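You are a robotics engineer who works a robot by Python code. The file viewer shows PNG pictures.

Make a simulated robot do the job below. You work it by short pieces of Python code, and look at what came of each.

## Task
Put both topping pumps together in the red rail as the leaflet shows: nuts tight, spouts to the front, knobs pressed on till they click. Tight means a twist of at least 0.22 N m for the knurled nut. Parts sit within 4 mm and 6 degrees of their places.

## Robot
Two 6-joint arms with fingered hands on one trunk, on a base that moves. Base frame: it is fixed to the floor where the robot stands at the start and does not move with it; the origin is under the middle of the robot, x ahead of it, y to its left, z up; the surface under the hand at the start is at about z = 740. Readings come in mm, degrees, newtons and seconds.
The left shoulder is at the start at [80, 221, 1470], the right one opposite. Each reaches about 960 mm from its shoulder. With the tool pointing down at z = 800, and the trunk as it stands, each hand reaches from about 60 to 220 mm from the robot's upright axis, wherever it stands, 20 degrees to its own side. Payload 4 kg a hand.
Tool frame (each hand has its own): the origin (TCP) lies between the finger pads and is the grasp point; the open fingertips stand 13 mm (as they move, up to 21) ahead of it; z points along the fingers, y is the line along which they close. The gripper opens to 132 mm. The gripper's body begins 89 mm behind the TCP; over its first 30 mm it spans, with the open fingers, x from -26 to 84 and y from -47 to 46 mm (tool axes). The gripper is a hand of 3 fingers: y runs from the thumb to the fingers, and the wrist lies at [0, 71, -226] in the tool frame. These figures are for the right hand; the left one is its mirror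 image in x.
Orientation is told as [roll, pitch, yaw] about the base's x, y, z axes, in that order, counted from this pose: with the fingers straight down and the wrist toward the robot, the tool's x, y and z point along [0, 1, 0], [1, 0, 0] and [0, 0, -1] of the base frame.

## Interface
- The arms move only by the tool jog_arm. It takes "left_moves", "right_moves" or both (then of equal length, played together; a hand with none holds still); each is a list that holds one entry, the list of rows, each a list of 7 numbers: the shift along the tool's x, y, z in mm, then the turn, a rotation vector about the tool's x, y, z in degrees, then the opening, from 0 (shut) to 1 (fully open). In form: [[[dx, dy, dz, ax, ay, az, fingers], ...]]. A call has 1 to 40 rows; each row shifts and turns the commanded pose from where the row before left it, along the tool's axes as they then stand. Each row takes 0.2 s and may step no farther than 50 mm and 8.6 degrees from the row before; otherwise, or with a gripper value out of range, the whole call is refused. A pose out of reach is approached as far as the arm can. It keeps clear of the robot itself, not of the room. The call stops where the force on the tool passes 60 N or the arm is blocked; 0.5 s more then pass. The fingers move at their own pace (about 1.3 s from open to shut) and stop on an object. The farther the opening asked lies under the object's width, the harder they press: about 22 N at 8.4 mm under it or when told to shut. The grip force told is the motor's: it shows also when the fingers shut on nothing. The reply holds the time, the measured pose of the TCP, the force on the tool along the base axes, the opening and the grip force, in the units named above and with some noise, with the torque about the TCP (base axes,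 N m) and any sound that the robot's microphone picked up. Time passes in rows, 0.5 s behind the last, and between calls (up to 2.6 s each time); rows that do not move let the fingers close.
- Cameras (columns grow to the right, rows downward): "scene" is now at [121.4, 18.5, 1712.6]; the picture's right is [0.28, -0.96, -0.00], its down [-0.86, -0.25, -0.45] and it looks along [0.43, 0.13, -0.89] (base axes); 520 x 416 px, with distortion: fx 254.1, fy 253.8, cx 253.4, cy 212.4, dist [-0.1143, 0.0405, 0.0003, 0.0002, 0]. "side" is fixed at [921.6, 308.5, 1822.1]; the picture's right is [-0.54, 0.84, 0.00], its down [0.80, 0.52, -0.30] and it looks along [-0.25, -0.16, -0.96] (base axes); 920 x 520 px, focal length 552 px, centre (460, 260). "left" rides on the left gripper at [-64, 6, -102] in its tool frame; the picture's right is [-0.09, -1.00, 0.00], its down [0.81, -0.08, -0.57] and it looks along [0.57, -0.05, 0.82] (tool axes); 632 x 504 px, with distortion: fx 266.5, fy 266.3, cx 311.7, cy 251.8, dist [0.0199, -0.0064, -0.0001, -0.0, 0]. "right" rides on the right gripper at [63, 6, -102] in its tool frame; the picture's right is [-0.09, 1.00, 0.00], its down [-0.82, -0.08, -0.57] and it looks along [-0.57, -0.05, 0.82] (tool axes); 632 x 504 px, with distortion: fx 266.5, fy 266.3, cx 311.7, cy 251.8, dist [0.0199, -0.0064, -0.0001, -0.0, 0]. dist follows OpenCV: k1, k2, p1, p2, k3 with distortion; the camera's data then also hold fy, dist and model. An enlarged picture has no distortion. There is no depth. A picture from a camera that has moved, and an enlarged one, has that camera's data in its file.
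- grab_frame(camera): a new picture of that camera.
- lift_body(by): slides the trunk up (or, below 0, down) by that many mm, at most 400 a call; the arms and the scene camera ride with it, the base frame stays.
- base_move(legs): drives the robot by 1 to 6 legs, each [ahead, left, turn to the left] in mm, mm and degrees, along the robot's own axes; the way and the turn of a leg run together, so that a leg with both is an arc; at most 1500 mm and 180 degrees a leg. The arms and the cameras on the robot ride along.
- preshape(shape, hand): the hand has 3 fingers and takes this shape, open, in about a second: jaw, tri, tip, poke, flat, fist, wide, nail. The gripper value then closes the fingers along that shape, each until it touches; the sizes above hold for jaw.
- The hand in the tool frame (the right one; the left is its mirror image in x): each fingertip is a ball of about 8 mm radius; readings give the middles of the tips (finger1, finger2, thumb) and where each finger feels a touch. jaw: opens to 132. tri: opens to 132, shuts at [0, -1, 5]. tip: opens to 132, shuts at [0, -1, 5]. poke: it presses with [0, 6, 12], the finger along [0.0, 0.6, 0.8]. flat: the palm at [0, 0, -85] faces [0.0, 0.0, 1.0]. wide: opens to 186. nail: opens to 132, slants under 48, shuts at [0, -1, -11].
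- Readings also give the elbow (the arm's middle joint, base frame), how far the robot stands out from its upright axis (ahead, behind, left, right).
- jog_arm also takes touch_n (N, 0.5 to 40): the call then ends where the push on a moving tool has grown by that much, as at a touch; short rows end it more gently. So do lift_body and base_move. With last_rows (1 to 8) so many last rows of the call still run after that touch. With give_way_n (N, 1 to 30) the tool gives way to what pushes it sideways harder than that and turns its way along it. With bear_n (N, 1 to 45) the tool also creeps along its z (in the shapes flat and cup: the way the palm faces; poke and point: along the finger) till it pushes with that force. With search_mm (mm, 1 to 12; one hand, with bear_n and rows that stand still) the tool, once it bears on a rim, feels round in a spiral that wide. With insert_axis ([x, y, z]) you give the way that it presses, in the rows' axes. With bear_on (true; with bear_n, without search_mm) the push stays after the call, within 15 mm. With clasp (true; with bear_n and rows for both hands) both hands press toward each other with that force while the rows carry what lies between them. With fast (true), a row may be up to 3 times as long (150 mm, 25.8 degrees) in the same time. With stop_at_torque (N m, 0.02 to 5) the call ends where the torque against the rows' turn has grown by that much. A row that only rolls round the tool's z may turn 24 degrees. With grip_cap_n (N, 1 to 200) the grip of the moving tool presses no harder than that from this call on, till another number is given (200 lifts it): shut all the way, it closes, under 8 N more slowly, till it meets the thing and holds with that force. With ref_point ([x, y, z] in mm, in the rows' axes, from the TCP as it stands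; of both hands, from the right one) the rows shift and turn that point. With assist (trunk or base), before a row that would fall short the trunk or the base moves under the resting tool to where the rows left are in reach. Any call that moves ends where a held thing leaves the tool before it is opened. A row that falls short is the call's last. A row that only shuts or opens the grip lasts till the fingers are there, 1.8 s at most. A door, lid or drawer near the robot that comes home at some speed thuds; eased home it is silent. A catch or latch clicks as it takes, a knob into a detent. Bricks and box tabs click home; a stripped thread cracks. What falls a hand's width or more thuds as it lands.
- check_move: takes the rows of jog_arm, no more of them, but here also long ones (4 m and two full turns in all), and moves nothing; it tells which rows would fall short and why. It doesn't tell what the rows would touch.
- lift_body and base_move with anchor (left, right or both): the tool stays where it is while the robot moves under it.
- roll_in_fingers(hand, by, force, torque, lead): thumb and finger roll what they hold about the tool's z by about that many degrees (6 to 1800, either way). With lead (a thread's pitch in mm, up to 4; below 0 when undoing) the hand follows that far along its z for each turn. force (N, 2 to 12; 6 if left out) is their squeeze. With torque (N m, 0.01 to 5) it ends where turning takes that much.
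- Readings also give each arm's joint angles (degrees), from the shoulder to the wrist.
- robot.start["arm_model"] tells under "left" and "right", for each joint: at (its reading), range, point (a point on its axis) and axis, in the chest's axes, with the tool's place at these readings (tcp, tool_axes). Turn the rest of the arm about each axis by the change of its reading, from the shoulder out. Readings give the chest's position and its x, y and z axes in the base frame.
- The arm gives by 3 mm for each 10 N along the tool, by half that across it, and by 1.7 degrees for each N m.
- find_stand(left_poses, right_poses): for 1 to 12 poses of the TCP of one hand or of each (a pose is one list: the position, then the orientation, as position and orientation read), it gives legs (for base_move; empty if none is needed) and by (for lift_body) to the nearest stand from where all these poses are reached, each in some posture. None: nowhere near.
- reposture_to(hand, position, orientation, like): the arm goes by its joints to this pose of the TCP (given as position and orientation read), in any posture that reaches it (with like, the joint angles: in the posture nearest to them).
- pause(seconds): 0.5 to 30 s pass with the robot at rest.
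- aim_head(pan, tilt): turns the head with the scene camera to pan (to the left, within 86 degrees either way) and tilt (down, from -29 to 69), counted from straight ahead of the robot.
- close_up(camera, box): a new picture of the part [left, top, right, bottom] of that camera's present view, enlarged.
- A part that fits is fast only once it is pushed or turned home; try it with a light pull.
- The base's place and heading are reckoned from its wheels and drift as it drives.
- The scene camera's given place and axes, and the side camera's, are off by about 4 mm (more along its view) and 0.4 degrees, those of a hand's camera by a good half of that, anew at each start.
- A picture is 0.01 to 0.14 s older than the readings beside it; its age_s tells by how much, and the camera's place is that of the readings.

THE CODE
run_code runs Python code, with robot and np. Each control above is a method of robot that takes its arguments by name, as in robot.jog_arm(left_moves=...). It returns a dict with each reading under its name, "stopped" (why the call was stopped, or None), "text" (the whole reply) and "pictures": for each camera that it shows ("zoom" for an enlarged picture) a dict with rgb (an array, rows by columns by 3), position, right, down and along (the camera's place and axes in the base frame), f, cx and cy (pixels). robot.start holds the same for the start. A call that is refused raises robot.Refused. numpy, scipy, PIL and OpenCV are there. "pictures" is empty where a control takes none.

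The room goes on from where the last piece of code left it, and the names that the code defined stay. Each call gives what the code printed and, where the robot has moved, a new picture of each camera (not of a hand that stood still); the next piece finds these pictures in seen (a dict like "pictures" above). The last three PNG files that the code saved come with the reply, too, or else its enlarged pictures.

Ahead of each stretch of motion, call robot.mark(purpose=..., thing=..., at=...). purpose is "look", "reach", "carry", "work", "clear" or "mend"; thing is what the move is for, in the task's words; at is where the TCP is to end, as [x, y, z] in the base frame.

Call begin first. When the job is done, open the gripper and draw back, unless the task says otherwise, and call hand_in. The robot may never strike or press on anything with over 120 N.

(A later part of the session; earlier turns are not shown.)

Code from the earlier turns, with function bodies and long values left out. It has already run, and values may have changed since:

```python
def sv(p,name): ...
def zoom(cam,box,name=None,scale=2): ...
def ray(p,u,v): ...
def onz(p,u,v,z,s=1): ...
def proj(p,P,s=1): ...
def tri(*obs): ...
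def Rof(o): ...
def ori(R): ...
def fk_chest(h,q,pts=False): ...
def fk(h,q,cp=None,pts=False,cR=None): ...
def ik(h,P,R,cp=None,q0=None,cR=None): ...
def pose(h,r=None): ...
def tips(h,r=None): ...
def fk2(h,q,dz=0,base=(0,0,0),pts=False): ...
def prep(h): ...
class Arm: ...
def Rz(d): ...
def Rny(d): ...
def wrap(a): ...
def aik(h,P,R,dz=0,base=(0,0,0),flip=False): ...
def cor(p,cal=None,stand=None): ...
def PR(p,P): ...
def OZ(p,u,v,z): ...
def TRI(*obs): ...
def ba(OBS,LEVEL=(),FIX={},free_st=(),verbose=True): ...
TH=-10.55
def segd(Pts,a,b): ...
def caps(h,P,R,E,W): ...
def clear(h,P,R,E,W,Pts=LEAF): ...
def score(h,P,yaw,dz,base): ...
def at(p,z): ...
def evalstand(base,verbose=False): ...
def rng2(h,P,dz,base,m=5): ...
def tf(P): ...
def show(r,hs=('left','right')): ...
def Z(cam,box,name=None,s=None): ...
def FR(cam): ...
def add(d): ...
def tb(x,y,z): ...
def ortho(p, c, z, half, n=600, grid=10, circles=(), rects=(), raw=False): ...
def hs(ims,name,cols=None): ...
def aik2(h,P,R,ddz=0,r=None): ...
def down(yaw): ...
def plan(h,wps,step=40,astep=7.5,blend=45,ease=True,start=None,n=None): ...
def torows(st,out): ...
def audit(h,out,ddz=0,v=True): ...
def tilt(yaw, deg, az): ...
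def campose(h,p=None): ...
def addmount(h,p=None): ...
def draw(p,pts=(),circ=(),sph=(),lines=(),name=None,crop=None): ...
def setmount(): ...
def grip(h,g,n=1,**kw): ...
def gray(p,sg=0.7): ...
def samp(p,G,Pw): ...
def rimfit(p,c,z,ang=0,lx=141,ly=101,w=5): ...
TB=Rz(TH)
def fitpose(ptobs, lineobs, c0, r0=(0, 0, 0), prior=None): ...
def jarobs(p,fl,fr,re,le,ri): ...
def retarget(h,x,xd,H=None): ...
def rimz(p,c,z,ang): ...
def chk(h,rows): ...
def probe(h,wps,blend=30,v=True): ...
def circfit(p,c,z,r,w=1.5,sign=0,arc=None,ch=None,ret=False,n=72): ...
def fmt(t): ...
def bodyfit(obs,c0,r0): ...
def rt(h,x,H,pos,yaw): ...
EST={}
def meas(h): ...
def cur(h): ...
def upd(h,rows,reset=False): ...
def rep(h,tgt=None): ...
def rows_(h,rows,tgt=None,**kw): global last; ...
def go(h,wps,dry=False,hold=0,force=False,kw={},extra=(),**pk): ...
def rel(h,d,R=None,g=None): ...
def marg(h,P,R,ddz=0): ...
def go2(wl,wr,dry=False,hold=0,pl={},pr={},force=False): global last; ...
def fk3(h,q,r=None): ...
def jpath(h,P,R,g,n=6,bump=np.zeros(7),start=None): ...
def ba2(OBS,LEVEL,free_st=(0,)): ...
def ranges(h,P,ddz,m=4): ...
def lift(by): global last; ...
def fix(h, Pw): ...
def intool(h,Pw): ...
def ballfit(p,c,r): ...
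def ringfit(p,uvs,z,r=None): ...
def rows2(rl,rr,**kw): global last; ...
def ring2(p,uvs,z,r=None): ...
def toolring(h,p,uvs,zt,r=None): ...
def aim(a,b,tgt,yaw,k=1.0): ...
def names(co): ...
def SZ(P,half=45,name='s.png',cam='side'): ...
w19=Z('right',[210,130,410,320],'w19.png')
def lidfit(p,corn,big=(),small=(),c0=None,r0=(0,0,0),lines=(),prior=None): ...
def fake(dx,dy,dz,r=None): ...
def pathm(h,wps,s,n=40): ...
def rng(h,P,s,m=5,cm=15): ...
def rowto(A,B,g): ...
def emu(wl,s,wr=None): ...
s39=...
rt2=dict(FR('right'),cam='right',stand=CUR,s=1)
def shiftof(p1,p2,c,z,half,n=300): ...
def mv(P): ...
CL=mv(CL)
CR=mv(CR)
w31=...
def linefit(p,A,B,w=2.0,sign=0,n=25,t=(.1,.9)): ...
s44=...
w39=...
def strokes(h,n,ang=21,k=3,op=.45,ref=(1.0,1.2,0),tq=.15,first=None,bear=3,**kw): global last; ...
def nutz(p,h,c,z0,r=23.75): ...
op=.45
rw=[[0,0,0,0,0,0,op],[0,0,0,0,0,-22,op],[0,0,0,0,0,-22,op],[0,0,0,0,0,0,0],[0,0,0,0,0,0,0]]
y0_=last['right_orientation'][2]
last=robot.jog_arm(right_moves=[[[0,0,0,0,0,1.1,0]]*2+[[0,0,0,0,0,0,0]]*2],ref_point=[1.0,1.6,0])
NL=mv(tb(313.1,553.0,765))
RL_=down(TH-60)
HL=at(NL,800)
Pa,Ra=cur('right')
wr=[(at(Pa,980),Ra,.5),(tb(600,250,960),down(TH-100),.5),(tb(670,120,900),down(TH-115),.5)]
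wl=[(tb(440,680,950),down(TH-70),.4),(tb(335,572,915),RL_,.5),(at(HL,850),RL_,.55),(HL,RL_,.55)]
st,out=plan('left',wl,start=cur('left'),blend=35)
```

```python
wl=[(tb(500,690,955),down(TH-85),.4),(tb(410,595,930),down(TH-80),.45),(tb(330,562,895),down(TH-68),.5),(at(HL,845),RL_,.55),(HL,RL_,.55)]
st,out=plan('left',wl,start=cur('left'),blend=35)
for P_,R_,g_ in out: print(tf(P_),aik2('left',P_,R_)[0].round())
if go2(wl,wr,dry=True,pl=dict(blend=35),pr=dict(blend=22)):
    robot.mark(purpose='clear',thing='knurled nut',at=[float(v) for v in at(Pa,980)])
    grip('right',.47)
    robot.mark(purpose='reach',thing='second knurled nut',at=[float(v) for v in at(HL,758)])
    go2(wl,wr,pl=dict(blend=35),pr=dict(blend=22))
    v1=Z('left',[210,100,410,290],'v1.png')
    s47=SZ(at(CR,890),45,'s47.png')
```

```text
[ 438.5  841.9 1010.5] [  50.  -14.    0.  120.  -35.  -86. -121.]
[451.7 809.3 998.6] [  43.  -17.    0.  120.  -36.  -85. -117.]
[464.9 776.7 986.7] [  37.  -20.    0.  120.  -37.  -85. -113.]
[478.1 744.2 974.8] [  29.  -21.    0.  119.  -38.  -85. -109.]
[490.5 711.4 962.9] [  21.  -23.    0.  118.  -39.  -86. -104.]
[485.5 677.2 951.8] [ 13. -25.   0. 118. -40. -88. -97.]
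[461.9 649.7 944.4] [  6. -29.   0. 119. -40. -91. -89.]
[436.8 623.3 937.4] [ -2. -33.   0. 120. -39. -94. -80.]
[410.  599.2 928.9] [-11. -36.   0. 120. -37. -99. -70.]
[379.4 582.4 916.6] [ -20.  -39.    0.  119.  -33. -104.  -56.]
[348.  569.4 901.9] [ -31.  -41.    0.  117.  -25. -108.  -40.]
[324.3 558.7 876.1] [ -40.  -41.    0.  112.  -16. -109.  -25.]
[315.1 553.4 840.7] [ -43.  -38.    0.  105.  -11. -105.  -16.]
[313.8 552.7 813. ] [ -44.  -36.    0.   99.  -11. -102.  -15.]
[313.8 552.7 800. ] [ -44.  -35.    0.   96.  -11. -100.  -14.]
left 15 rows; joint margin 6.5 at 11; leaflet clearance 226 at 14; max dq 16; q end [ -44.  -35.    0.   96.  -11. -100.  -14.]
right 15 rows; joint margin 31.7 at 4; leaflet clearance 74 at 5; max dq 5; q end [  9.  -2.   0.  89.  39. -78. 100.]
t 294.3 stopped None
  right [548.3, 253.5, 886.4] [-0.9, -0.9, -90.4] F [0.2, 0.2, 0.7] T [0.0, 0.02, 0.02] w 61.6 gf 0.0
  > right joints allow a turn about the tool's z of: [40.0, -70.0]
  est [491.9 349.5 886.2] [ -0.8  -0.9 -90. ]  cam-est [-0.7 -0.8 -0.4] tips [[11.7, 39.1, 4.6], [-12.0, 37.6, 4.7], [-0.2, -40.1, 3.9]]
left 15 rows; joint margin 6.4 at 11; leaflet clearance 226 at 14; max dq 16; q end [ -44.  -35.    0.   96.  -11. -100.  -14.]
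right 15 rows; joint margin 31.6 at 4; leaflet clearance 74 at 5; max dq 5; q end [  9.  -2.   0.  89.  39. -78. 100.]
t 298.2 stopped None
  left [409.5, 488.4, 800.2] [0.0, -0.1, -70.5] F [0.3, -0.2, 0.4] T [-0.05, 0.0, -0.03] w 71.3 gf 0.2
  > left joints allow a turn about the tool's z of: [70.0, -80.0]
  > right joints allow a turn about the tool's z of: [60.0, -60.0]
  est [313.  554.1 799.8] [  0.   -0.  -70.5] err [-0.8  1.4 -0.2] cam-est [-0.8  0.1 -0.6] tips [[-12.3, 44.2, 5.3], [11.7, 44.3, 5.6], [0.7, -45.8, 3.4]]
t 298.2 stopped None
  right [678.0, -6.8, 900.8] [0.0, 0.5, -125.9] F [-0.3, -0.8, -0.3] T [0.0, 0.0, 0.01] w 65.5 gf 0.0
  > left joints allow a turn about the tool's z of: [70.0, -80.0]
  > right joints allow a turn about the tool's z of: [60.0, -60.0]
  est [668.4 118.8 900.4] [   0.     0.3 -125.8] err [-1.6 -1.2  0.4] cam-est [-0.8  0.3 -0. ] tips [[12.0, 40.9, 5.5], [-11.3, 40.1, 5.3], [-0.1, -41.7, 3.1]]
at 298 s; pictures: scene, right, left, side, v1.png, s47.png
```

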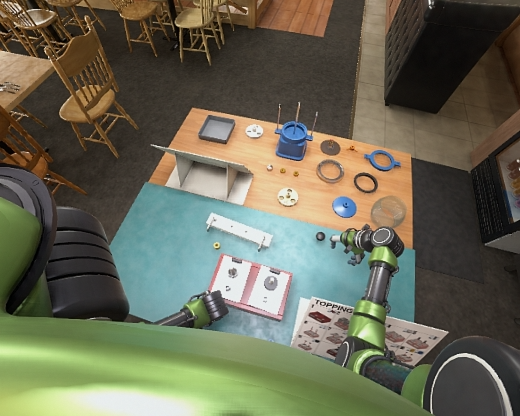

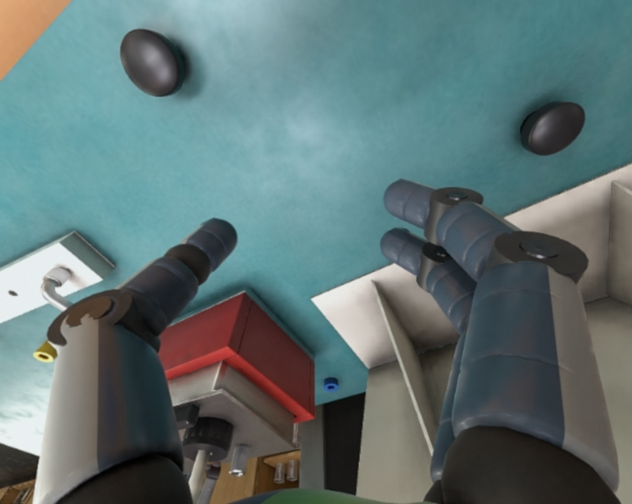

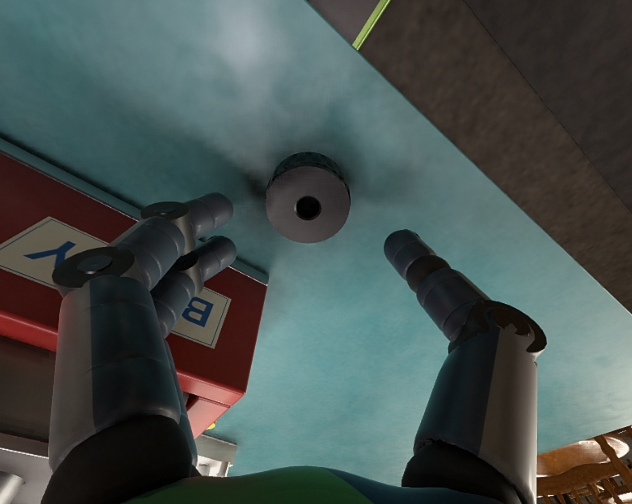

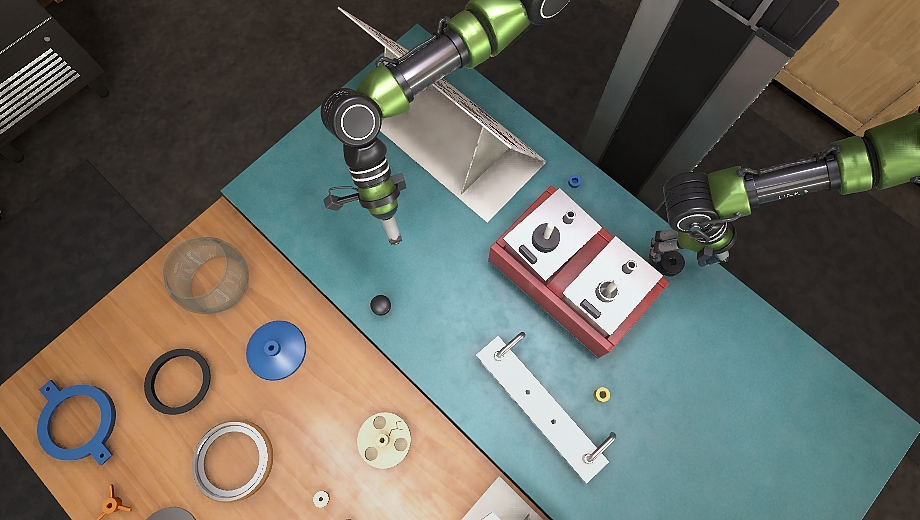

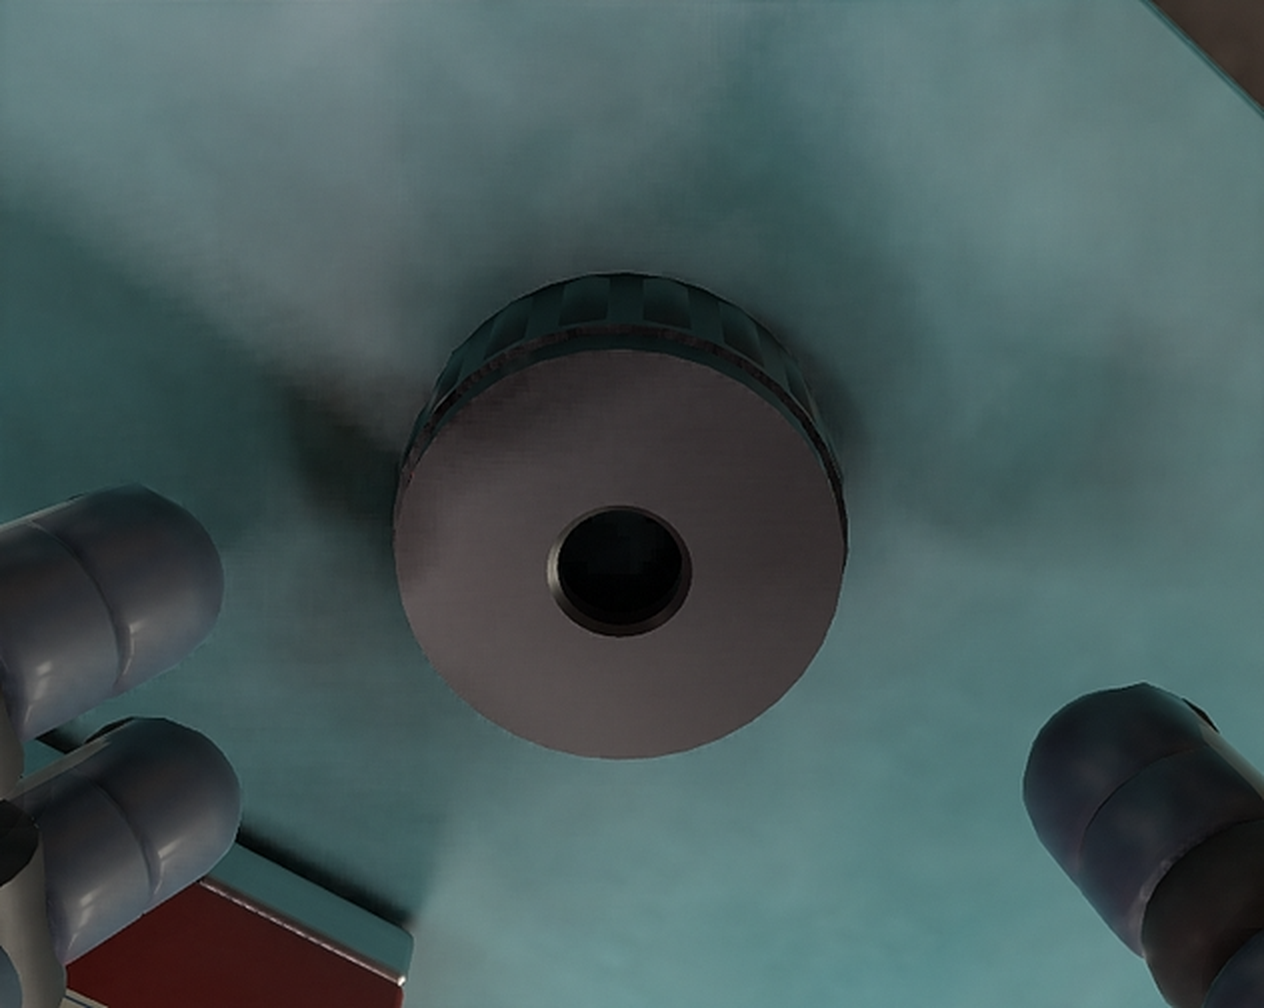

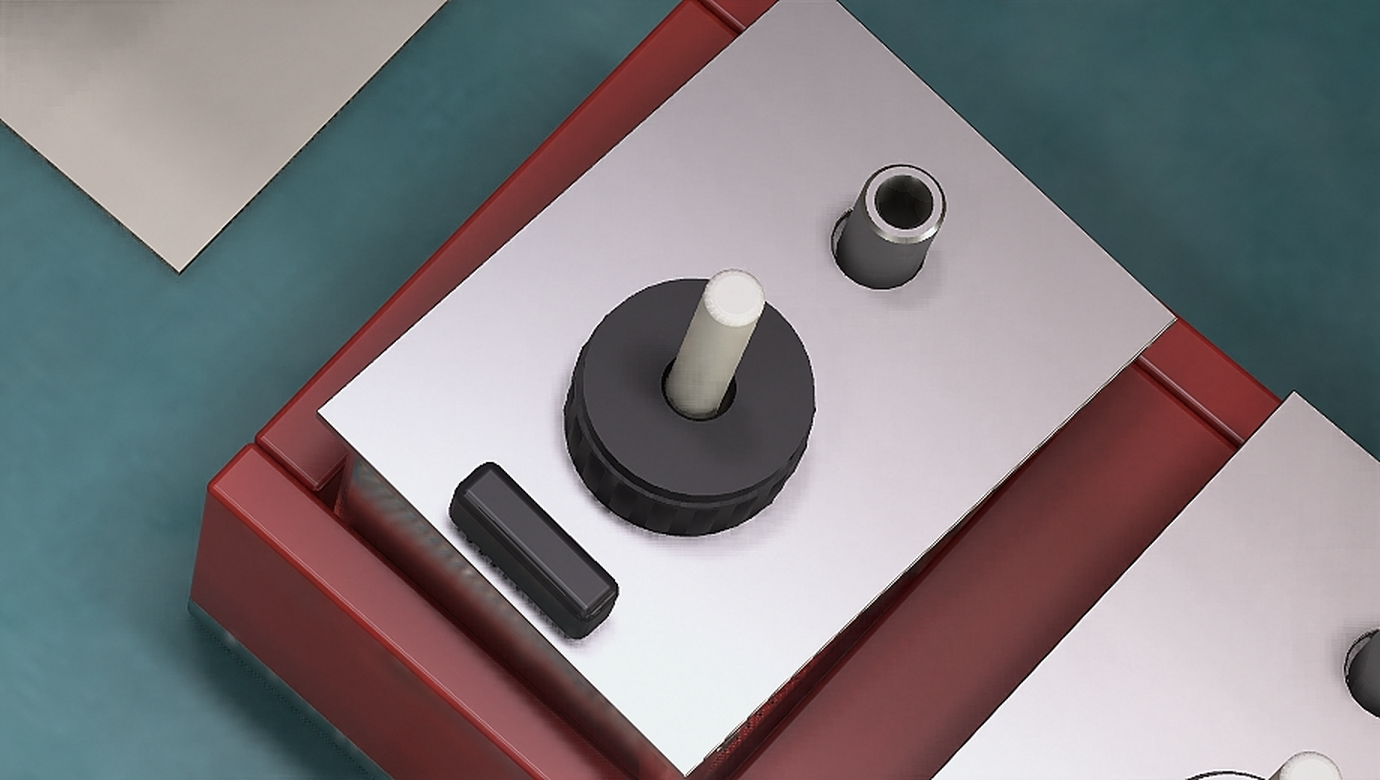

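```python
c3=[tf(OZ(s47,u,v,867.7)) for u,v in ((317,411),(686,777),(1176,320))]; print(c3)
print('centre',(c3[0]+c3[2])/2,'yaw',np.degrees(np.arctan2(*(c3[1]-c3[2])[1::-1])),np.degrees(np.arctan2(*(c3[1]-c3[0])[1::-1]))-90)
print('tube',circfit(s47,(432.6,352.5),894.5,6.1,2.5),'nut',circfit(s47,(492.6,349),893.5,23.75,1.5,arc=(100,300)),'rod',tf(OZ(s47,735,297,942.5)))
w50=Z('right',[150,350,310,490],'w50.png')
print('rail corner', tf(OZ(s47,210,487,834)), tf(OZ(s39,159,518,834)))
top=[(394,555),(845,555),(620,350),(620,759),(460,410),(780,410),(460,703),(780,700)]
hole=[(547,571),(692,571),(620,505),(620,637),(568,525),(671,525),(568,617),(671,617)]
for z_ in (764,765,766): print(ringfit(v1,top,z_),ringfit(v1,hole,z_))
print(tf(OZ(s44,1208,195,765)))
```

```text
[array([542.8, 290. , 867.7]), array([550.8, 399.3, 867.7]), array([402.4, 410.2, 867.7])]
centre [472.6 350.1 867.7] yaw -4.190737755826868 -4.197546316475211
tube (array([431.8, 353.4]), np.float64(7.183721183369243), 41) nut (array([494. , 349.2]), np.float64(24.508067993256386), 51) rod [492.8 348.3 942.5]
rail corner [561.1 278.3 834. ] [560.3 277.9 834. ]
[312.  552.2  24. ] [311.9 552.1   7.7]
[311.6 551.9  23.8] [311.5 551.9   7.7]
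[311.2 551.6  23.7] [311.1 551.6   7.6]
[314.1 552.7 765. ]
at 298 s; pictures: w50.png
```

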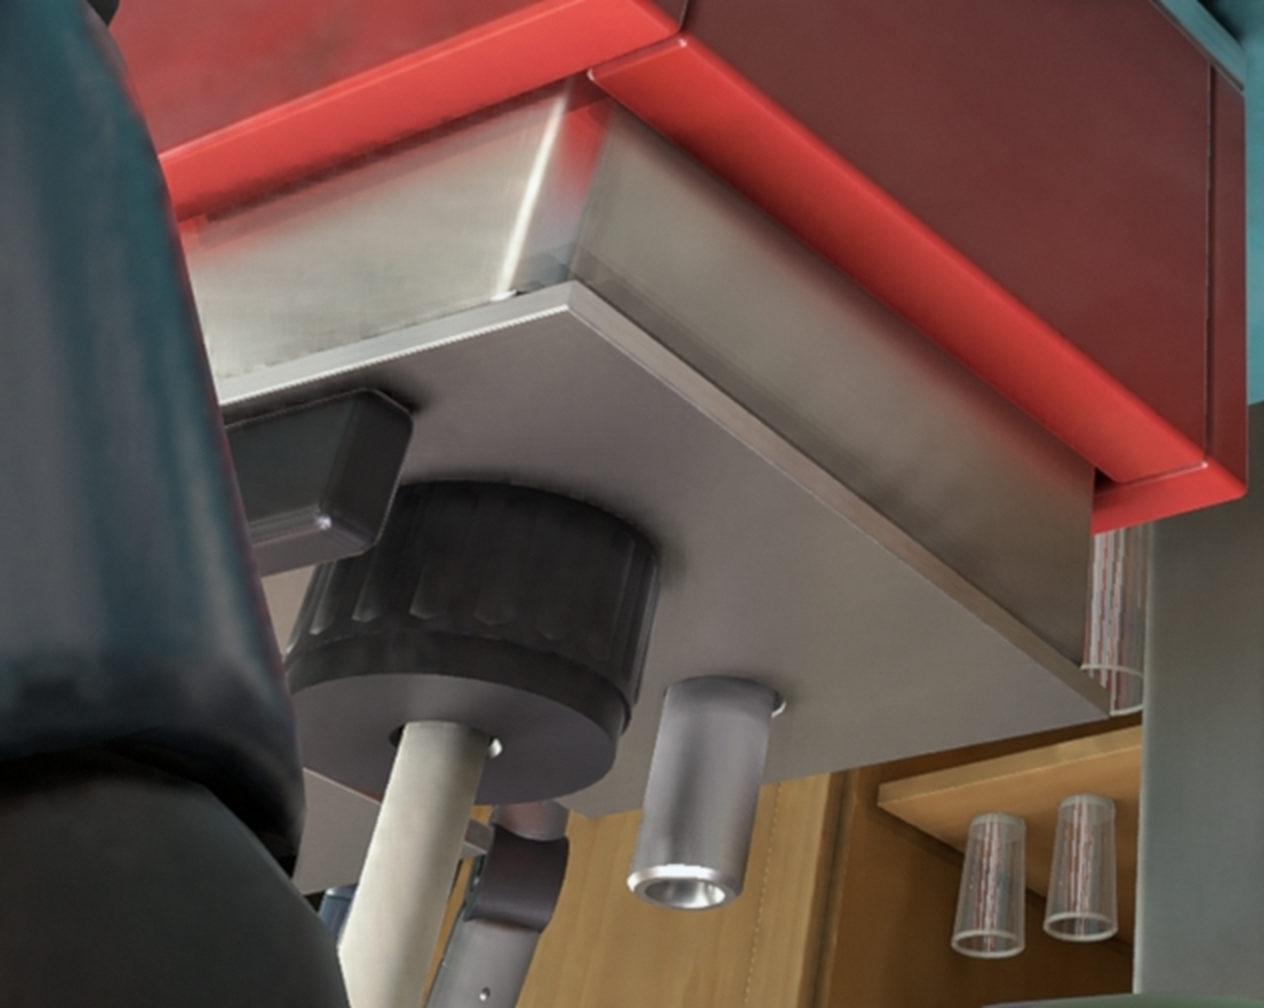

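```python
Pg=fix('left',tb(311.55,551.9,758.8))-RL_@np.array([0,1.2,0])
robot.mark(purpose='reach',thing='second knurled nut',at=[float(v) for v in Pg])
r=go('left',[(at(Pg,782),RL_,.5),(Pg,RL_,.44)],step=12)
v2=Z('left',[190,120,430,340],'v2.png')
Pe,Re=campose('left',v2); print(nutz(v2,'left',tf(Pe+Re@[0,1.2,0]),765))
```

```text
left 5 rows; joint margin 16.3 at 0; leaflet clearance 221 at 4; max dq 3; q end [-44. -31.   0.  86. -10. -94. -13.]
t 299.7 stopped None
  left [407.4, 487.6, 757.8] [0.1, -0.1, -70.5] F [0.0, -0.6, -0.4] T [0.02, -0.01, -0.02] w 57.7 gf 0.0
  > left joints allow a turn about the tool's z of: [70.0, -80.0]
  est [311.7 553.1 758.9] [  0.   -0.  -70.5] err [-0.   0.3 -0.5] cam-est [ 0.2  0.4 -1.5] tips [[-12.3, 36.9, 5.8], [11.9, 37.1, 4.7], [0.2, -38.2, 3.9]]
(array([312.3, 552.9, 764.3]), 48, array([ 0.2,  0.7, -6.9]))
at 300 s; pictures: scene, left, side, v2.png
```

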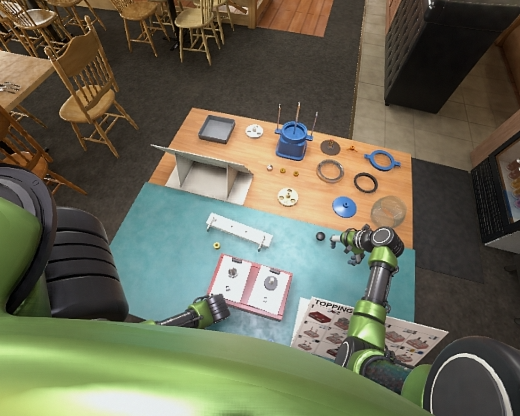

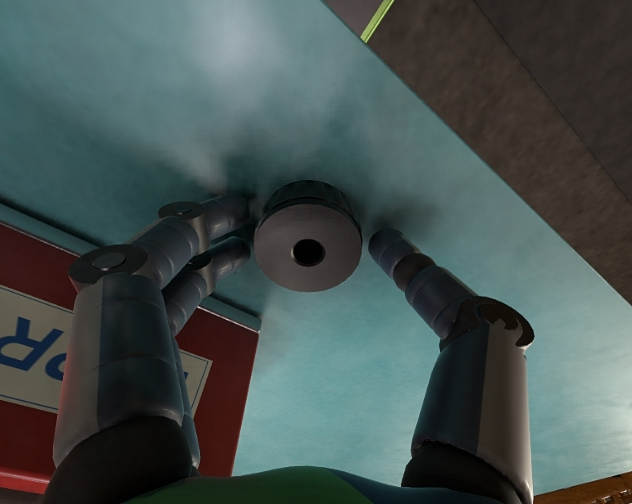

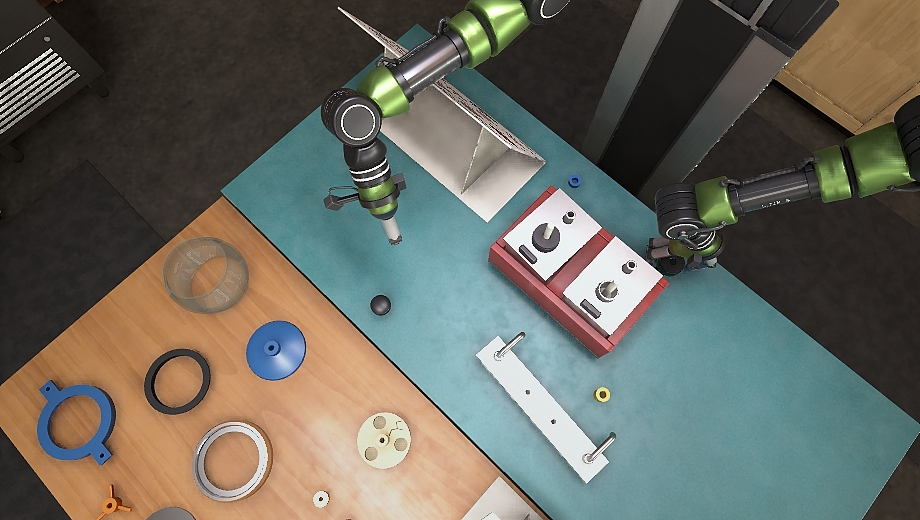

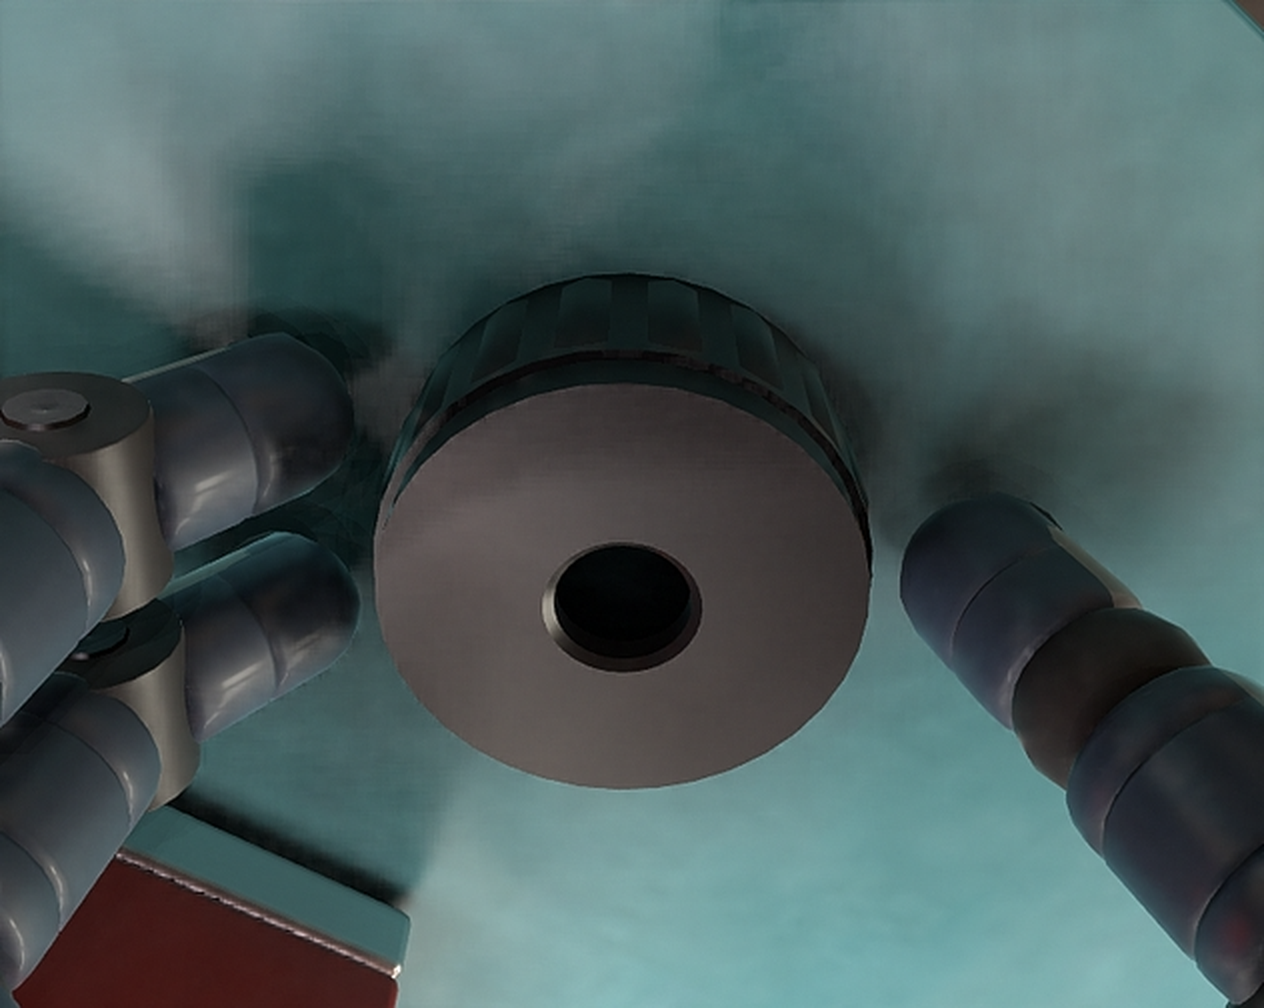

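```python
def toolray(h,p,u,v,xplane):
    P,R=campose(h,p); o,d=ray(cor(p),u/p['s'],v/p['s']); o=R.T@(o-P); d=R.T@d; return o+d*(xplane-o[0])/d[0]
print('DIP w44',toolray('right',w39,1185,347,22),'DIP w105',toolray('right',w31,1028,418,22),'PIP w105',toolray('right',w31,1170,545,24.5),'DIP w3',toolray('right',w19,1010,353,22))
print('PIP w130',toolray('right',dict(rt2,s=1),560,252,24.5))
def handpts(h,w,held=()):
    s=1 if h=='right' else -1; y=w/2+8; k=np.clip(w/130,0,1)
    dip=y+17-10*k; pip=np.interp(w,[0,44,105,130],[46,57,72,76])
    S=[]
    for x,sg in ((12,1),(-12,1),(0,-1)):
        ch=np.array([[x,sg*y,5,9],[x,sg*dip,-6-7*k,11],[x,sg*pip,-36,13],[x,sg*30,-95,15]],float)
        for a1,a2 in zip(ch[:-1],ch[1:]): S+=[a1+(a2-a1)*t for t in (0,.33,.66)]
    S+=[[0,0,-125,45],[s*63,6,-104,16],[s*50,6,-125,14],[0,35,-175,40],[0,71,-226,55]]+list(held)
    return np.array(S,float)
BOX=[((386,278,740),(562,567,835)),((397,290,835),(551,410,869)),((397,437,835),(549,549,869)),((532,325,869),(546,367,886)),((533,472,869),(546,513,886))]
CYL=[(492.8,348.5,25,894),(492.8,348.5,6,943),(432,353,9,895),(493.7,492.6,18,886),(493.7,492.6,6,943),(433.7,493.4,9,895),(612,615,13,762),(303,294,13,762),(695,428,10,805),(721,661,10,805),(665,431,8,805),(691,664,8,805)]
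def hclear(h,P,R,w,held=(),skip=()):
    S=handpts(h,w,held); Q=(S[:,:3]@R.T+P)@TB; best=(1e9,None)
    for i,(lo,hi) in enumerate(BOX):
        d=(np.linalg.norm(np.maximum(np.maximum(np.array(lo)-Q,Q-np.array(hi)),0),axis=1)-S[:,3]).min(); best=min(best,(d,'box%d'%i))
    for i,(x,y,r_,z) in enumerate(CYL):
        if i in skip: continue
        d=(np.hypot(np.maximum(np.hypot(Q[:,0]-x,Q[:,1]-y)-r_,0),np.maximum(Q[:,2]-z,0))-S[:,3]).min(); best=min(best,(d,'cyl%d'%i))
    return round(best[0]),best[1]
def trace(h,wps,w,held=(),start=None,**pk):
    st,out=plan(h,wps,start=start or cur(h),**pk)
    for P_,R_,g_ in out: print(tf(P_).round(),round(ori(R_)[2]-TH),aik2(h,P_,R_)[0].round()[[0,1,3,4,5,6]],hclear(h,P_,R_,w,held))
nutS=[[17*np.cos(a1),17*np.sin(a1),11,9] for a1 in np.arange(8)*np.pi/4]
rodL=OZ(s44,730,367,942.5); RL2=down(TH+134); HL2=at(rodL,950)-RL2@np.array([.2,1,0])
Pa,Ra=cur('left')
wl=[(at(Pa,800),down(TH-62),0),(tb(365,615,850),down(TH-75),0),(tb(455,660,840),down(TH-55),0),(tb(490,690,805),down(TH+10),0),(tb(505,670,840),down(TH+75),0),(tb(500,590,975),down(TH+120),0),(at(HL2,982),RL2,0),(HL2,RL2,0)]
trace('left',wl,44,nutS,blend=20,astep=8.3)
print(go('left',wl,dry=True,blend=20,astep=8.3))
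```

```text
DIP w44 [ 22.   42.5 -17.5] DIP w105 [ 22.   62.1 -21.6] PIP w105 [ 24.5  55.2 -55.6] DIP w3 [ 22.   27.6 -18.7]
PIP w130 [ 24.5  54.4 -54.6]
[312. 553. 780.] -61 [-45. -33.  91. -10. -97. -14.] (23, 'box0')
[324. 568. 812.] -65 [-36. -36.  99. -18. -98. -26.] (17, 'box0')
[346. 593. 832.] -70 [-19. -38. 103. -30. -93. -45.] (4, 'box0')
[371. 617. 848.] -74 [ -5. -37. 106. -37. -87. -61.] (10, 'box2')
[406. 635. 845.] -66 [  5. -31. 103. -37. -88. -64.] (19, 'box2')
[441. 653. 842.] -58 [ 10. -24.  98. -37. -92. -63.] (34, 'box0')
[457. 662. 836.] -50 [ 13. -20.  95. -35. -95. -59.] (42, 'box0')
[462. 666. 833.] -42 [ 14. -18.  92. -33. -98. -54.] (48, 'box0')
[466. 670. 829.] -34 [  16.  -15.   90.  -30. -101.  -49.] (54, 'box0')
[471. 673. 824.] -26 [  18.  -13.   88.  -27. -104.  -43.] (62, 'box0')
[475. 677. 820.] -18 [  20.  -11.   85.  -24. -106.  -38.] (70, 'box2')
[479. 681. 816.] -10 [  22.   -9.   83.  -21. -107.  -32.] (69, 'box2')
[484. 684. 813.] -1 [  24.   -8.   81.  -17. -109.  -26.] (70, 'box2')
[487. 685. 812.] 7 [  26.   -7.   79.  -13. -110.  -19.] (72, 'box2')
[490. 685. 813.] 15 [  27.   -6.   79.   -9. -112.  -13.] (74, 'box2')
[493. 684. 814.] 23 [  29.   -5.   78.   -4. -113.   -6.] (78, 'box2')
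[495. 683. 817.] 31 [  30.   -5.   79.    1. -113.    1.] (76, 'box0')
[497. 681. 821.] 39 [  32.   -6.   80.    5. -114.    8.] (68, 'box0')
[499. 679. 825.] 47 [  33.   -6.   81.   10. -114.   15.] (61, 'box0')
[500. 676. 829.] 55 [  34.   -7.   83.   15. -113.   23.] (56, 'box0')
[502. 673. 834.] 63 [  35.   -8.   84.   19. -112.   30.] (52, 'box0')
[503. 671. 838.] 71 [  36.   -9.   86.   23. -110.   37.] (50, 'box0')
[504. 662. 854.] 80 [  36.  -11.   91.   28. -109.   46.] (47, 'box2')
[504. 647. 878.] 88 [  35.  -15.   98.   32. -107.   56.] (45, 'box2')
[503. 633. 902.] 96 [  34.  -18.  105.   36. -105.   66.] (47, 'box2')
[502. 619. 927.] 104 [  32.  -21.  111.   39. -102.   76.] (58, 'box2')
[501. 604. 951.] 112 [ 30. -24. 117.  40. -97.  86.] (59, 'cyl4')
[500. 587. 971.] 120 [ 26. -27. 123.  40. -91.  97.] (57, 'cyl4')
[498. 549. 978.] 126 [ 15. -31. 126.  37. -81. 109.] (32, 'cyl4')
[496. 510. 981.] 131 [  2. -33. 128.  32. -69. 125.] (18, 'cyl4')
[495. 492. 964.] 134 [ -5. -34. 125.  28. -62. 133.] (5, 'cyl4')
[495. 492. 950.] 134 [ -5. -33. 122.  29. -60. 131.] (1, 'cyl4')
left 32 rows; joint margin 1.2 at 17; leaflet clearance 223 at 31; max dq 19; q end [ -5. -33.   0. 122.  29. -60. 131.]
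  check: left hand would fall short: row 28, 29, 30, 31 (row 28: the arm would meet the robot's body; short by 15.0 mm and 4.0 degrees; another posture of the arm reaches the last pose; with assist the robot looks for a place from which the rows are in reach)
False
at 300 s; pictures: scene, side
```

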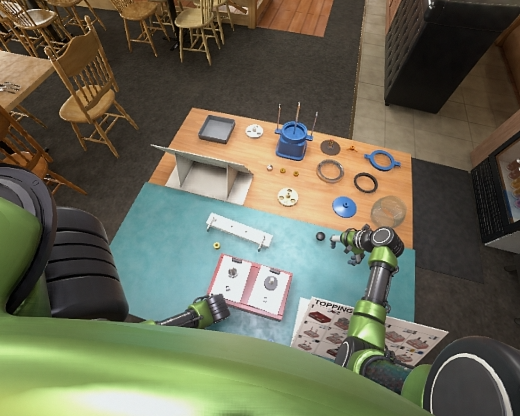

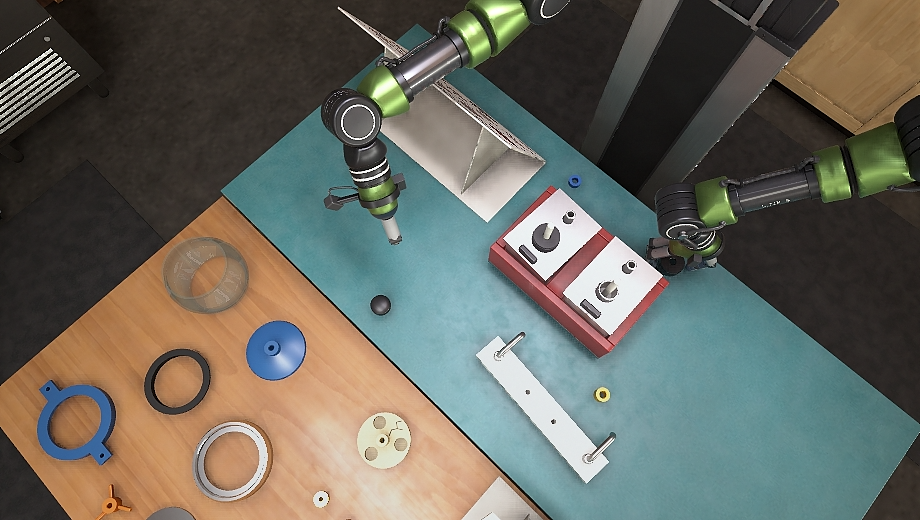

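```python
def handpts(h,w,held=()):
    s=1 if h=='right' else -1; y=w/2+8
    dip=np.interp(w,[0,44,105,130],[27,42.5,62,70]); pip=np.interp(w,[0,44,105,130],[43,49,56,58])
    S=[]
    for x,sg in ((12,1),(-12,1),(0,-1)):
        ch=np.array([[x,sg*y,5,9.5],[x,sg*dip,-18,12],[x,sg*pip,-54,14],[x,sg*30,-100,16]],float)
        for a1,a2 in zip(ch[:-1],ch[1:]): S+=[a1+(a2-a1)*t for t in (0,.33,.66)]
    S+=[[0,0,-125,45],[s*63,6,-104,16],[s*50,6,-125,14],[0,35,-175,40],[0,71,-226,55]]+list(held)
    return np.array(S,float)
wl=[(at(Pa,815),down(TH-66),0),(tb(362,618,872),down(TH-80),0),(tb(465,665,845),down(TH-55),0),(tb(510,690,795),down(TH+5),0),(tb(530,675,815),down(TH+65),0),(tb(545,600,945),down(TH+112),0),(tb(515,515,983),down(TH+130),0),(at(HL2,980),RL2,0),(HL2,RL2,0)]
trace('left',wl,44,nutS,blend=18,astep=8.4)
print(go('left',wl,dry=True,blend=18,astep=8.4))
```

```text
[312. 553. 780.] -62 [-46. -33.  91. -10. -97. -14.] (27, 'box0')
[316. 558. 817.] -67 [ -45.  -37.  100.  -14. -101.  -19.] (31, 'box0')
[334. 582. 840.] -72 [-30. -39. 106. -26. -97. -39.] (21, 'box0')
[354. 607. 862.] -78 [-13. -40. 110. -36. -89. -58.] (20, 'box2')
[382. 627. 867.] -75 [  0. -37. 110. -39. -86. -68.] (29, 'box2')
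[415. 642. 858.] -67 [  7. -30. 105. -38. -89. -68.] (36, 'box0')
[449. 657. 849.] -59 [ 11. -23.  99. -37. -92. -65.] (46, 'box0')
[467. 667. 840.] -51 [ 13. -19.  95. -35. -95. -61.] (52, 'box0')
[474. 670. 835.] -43 [ 15. -16.  92. -33. -98. -55.] (56, 'box0')
[480. 673. 828.] -35 [  16.  -13.   88.  -30. -101.  -50.] (61, 'box0')
[486. 677. 821.] -27 [  18.  -11.   85.  -27. -103.  -44.] (68, 'box0')
[492. 680. 815.] -19 [  20.   -9.   82.  -24. -105.  -38.] (69, 'box2')
[498. 684. 808.] -11 [  21.   -6.   78.  -21. -106.  -31.] (67, 'box2')
[504. 686. 803.] -2 [  23.   -4.   75.  -17. -107.  -25.] (67, 'box2')
[510. 687. 801.] 6 [  24.   -3.   73.  -12. -108.  -18.] (67, 'box2')
[513. 686. 801.] 14 [  26.   -2.   72.   -8. -110.  -12.] (69, 'box2')
[516. 685. 802.] 22 [  27.   -1.   72.   -3. -110.   -5.] (72, 'box2')
[518. 684. 803.] 30 [  28.   -1.   72.    1. -111.    2.] (76, 'box2')
[521. 682. 806.] 38 [  29.   -1.   73.    6. -111.    9.] (74, 'box0')
[523. 680. 809.] 46 [  30.   -2.   74.   11. -110.   16.] (67, 'box0')
[526. 678. 812.] 54 [  32.   -2.   75.   15. -110.   23.] (62, 'box0')
[527. 675. 815.] 62 [  33.   -3.   76.   20. -108.   30.] (57, 'box0')
[532. 667. 830.] 70 [  32.   -5.   81.   25. -108.   39.] (49, 'box0')
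[534. 654. 852.] 78 [  31.   -8.   88.   29. -107.   49.] (45, 'box0')
[537. 641. 874.] 86 [  30.  -11.   94.   34. -105.   59.] (43, 'box2')
[539. 628. 897.] 95 [  29.  -13.  100.   37. -103.   69.] (44, 'box2')
[542. 615. 919.] 103 [ 27. -16. 106.  39. -99.  79.] (49, 'box2')
[544. 601. 940.] 111 [ 24. -18. 111.  40. -95.  89.] (61, 'box2')
[535. 571. 958.] 118 [ 19. -23. 118.  39. -88. 100.] (57, 'cyl4')
[523. 538. 973.] 125 [ 10. -27. 123.  36. -79. 113.] (29, 'cyl4')
[506. 505. 982.] 132 [ -0. -32. 127.  31. -69. 128.] (19, 'cyl4')
[495. 492. 963.] 134 [ -5. -33. 125.  28. -62. 133.] (5, 'cyl4')
[495. 492. 950.] 134 [ -5. -33. 122.  29. -60. 131.] (1, 'cyl4')
left 33 rows; joint margin 4.2 at 18; leaflet clearance 223 at 32; max dq 19; q end [ -5. -33.   0. 122.  29. -60. 131.]
True
at 300 s; pictures: scene, side
```

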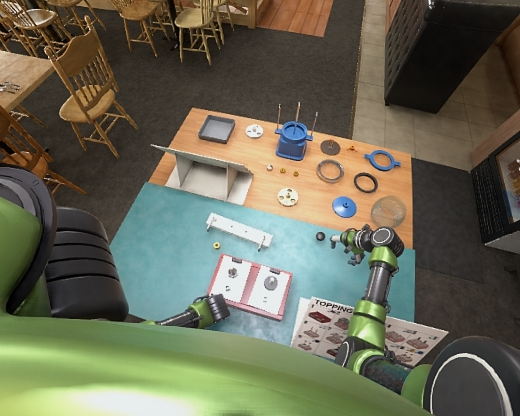

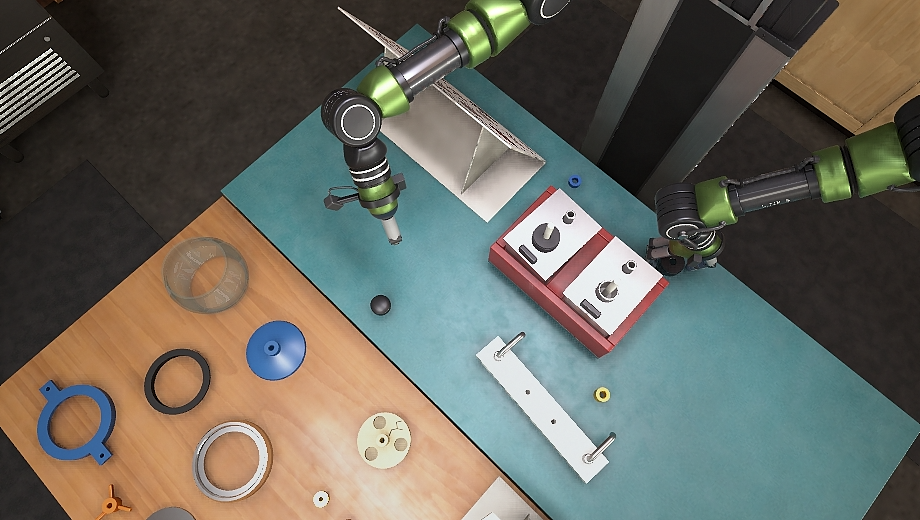

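```python
r=rows_('left',[[0,0,0,0,0,0,0]]*2,grip_cap_n=10)
ok_=all(t is not None and len(t)==3 for t in (last.get('left_touch') or [None])) and 41<last['left_grip_width']<48
v3=Z('left',[190,120,430,340])
Pe,Re=campose('left',v3); nz=nutz(v3,'left',tf(Pe+Re@[0,1.2,0]),765); print(nz)
if ok_ and abs(nz[2][0])<1.5 and abs(nz[2][1]-1)<1.5:
    robot.mark(purpose='carry',thing='second knurled nut',at=[float(v) for v in HL2])
    r=go('left',wl,blend=18,astep=8.4)
    v4=Z('left',[240,160,380,300],'v4.png')
    s48=SZ(at(CL,940),40,'s48.png')
```

```text
t 301.1 stopped None
  left [407.4, 487.6, 757.8] [0.0, -0.1, -70.5] F [-0.6, 0.4, -0.1] T [0.0, 0.02, 0.03] w 43.0 gf 9.8
  > left_touch: [[-9.3, 25.2, 5.2], [8.8, 23.5, 4.6], [-1.7, -23.3, 3.9]]
  > left joints allow a turn about the tool's z of: [70.0, -80.0]
  est [311.6 553.3 758.5] [  0.   -0.  -70.5]  cam-est [ 0.2  0.3 -1.2] tips [[-12.1, 29.6, 4.9], [12.3, 29.1, 4.8], [-0.6, -29.5, 4.0]]
(array([312.7, 552.5, 764.6]), 44, array([ 0.2,  1.4, -7.3]))
left 33 rows; joint margin 4.2 at 18; leaflet clearance 223 at 32; max dq 19; q end [ -5. -33.   0. 122.  29. -60. 131.]
t 308.2 stopped None
  left [576.2, 392.1, 949.9] [0.2, 0.0, 123.1] F [0.8, 0.2, -0.6] T [0.0, -0.02, 0.02] w 42.8 gf 9.8
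  > left_touch: [[-8.6, 25.6, 5.6], [8.8, 24.0, 4.8], [-0.1, -22.5, 4.3]]
  > left joints allow a turn about the tool's z of: [80.0, -20.0]
  est [494.3 491.5 950.2] [  0.1  -0.  123.2] err [-0.3 -0.5  0.2] cam-est [-0.6  0.1  0.6] tips [[-12.1, 29.0, 4.7], [12.3, 29.1, 4.8], [0.2, -29.6, 3.9]]
at 308 s; pictures: scene, left, side, v4.png, s48.png
```

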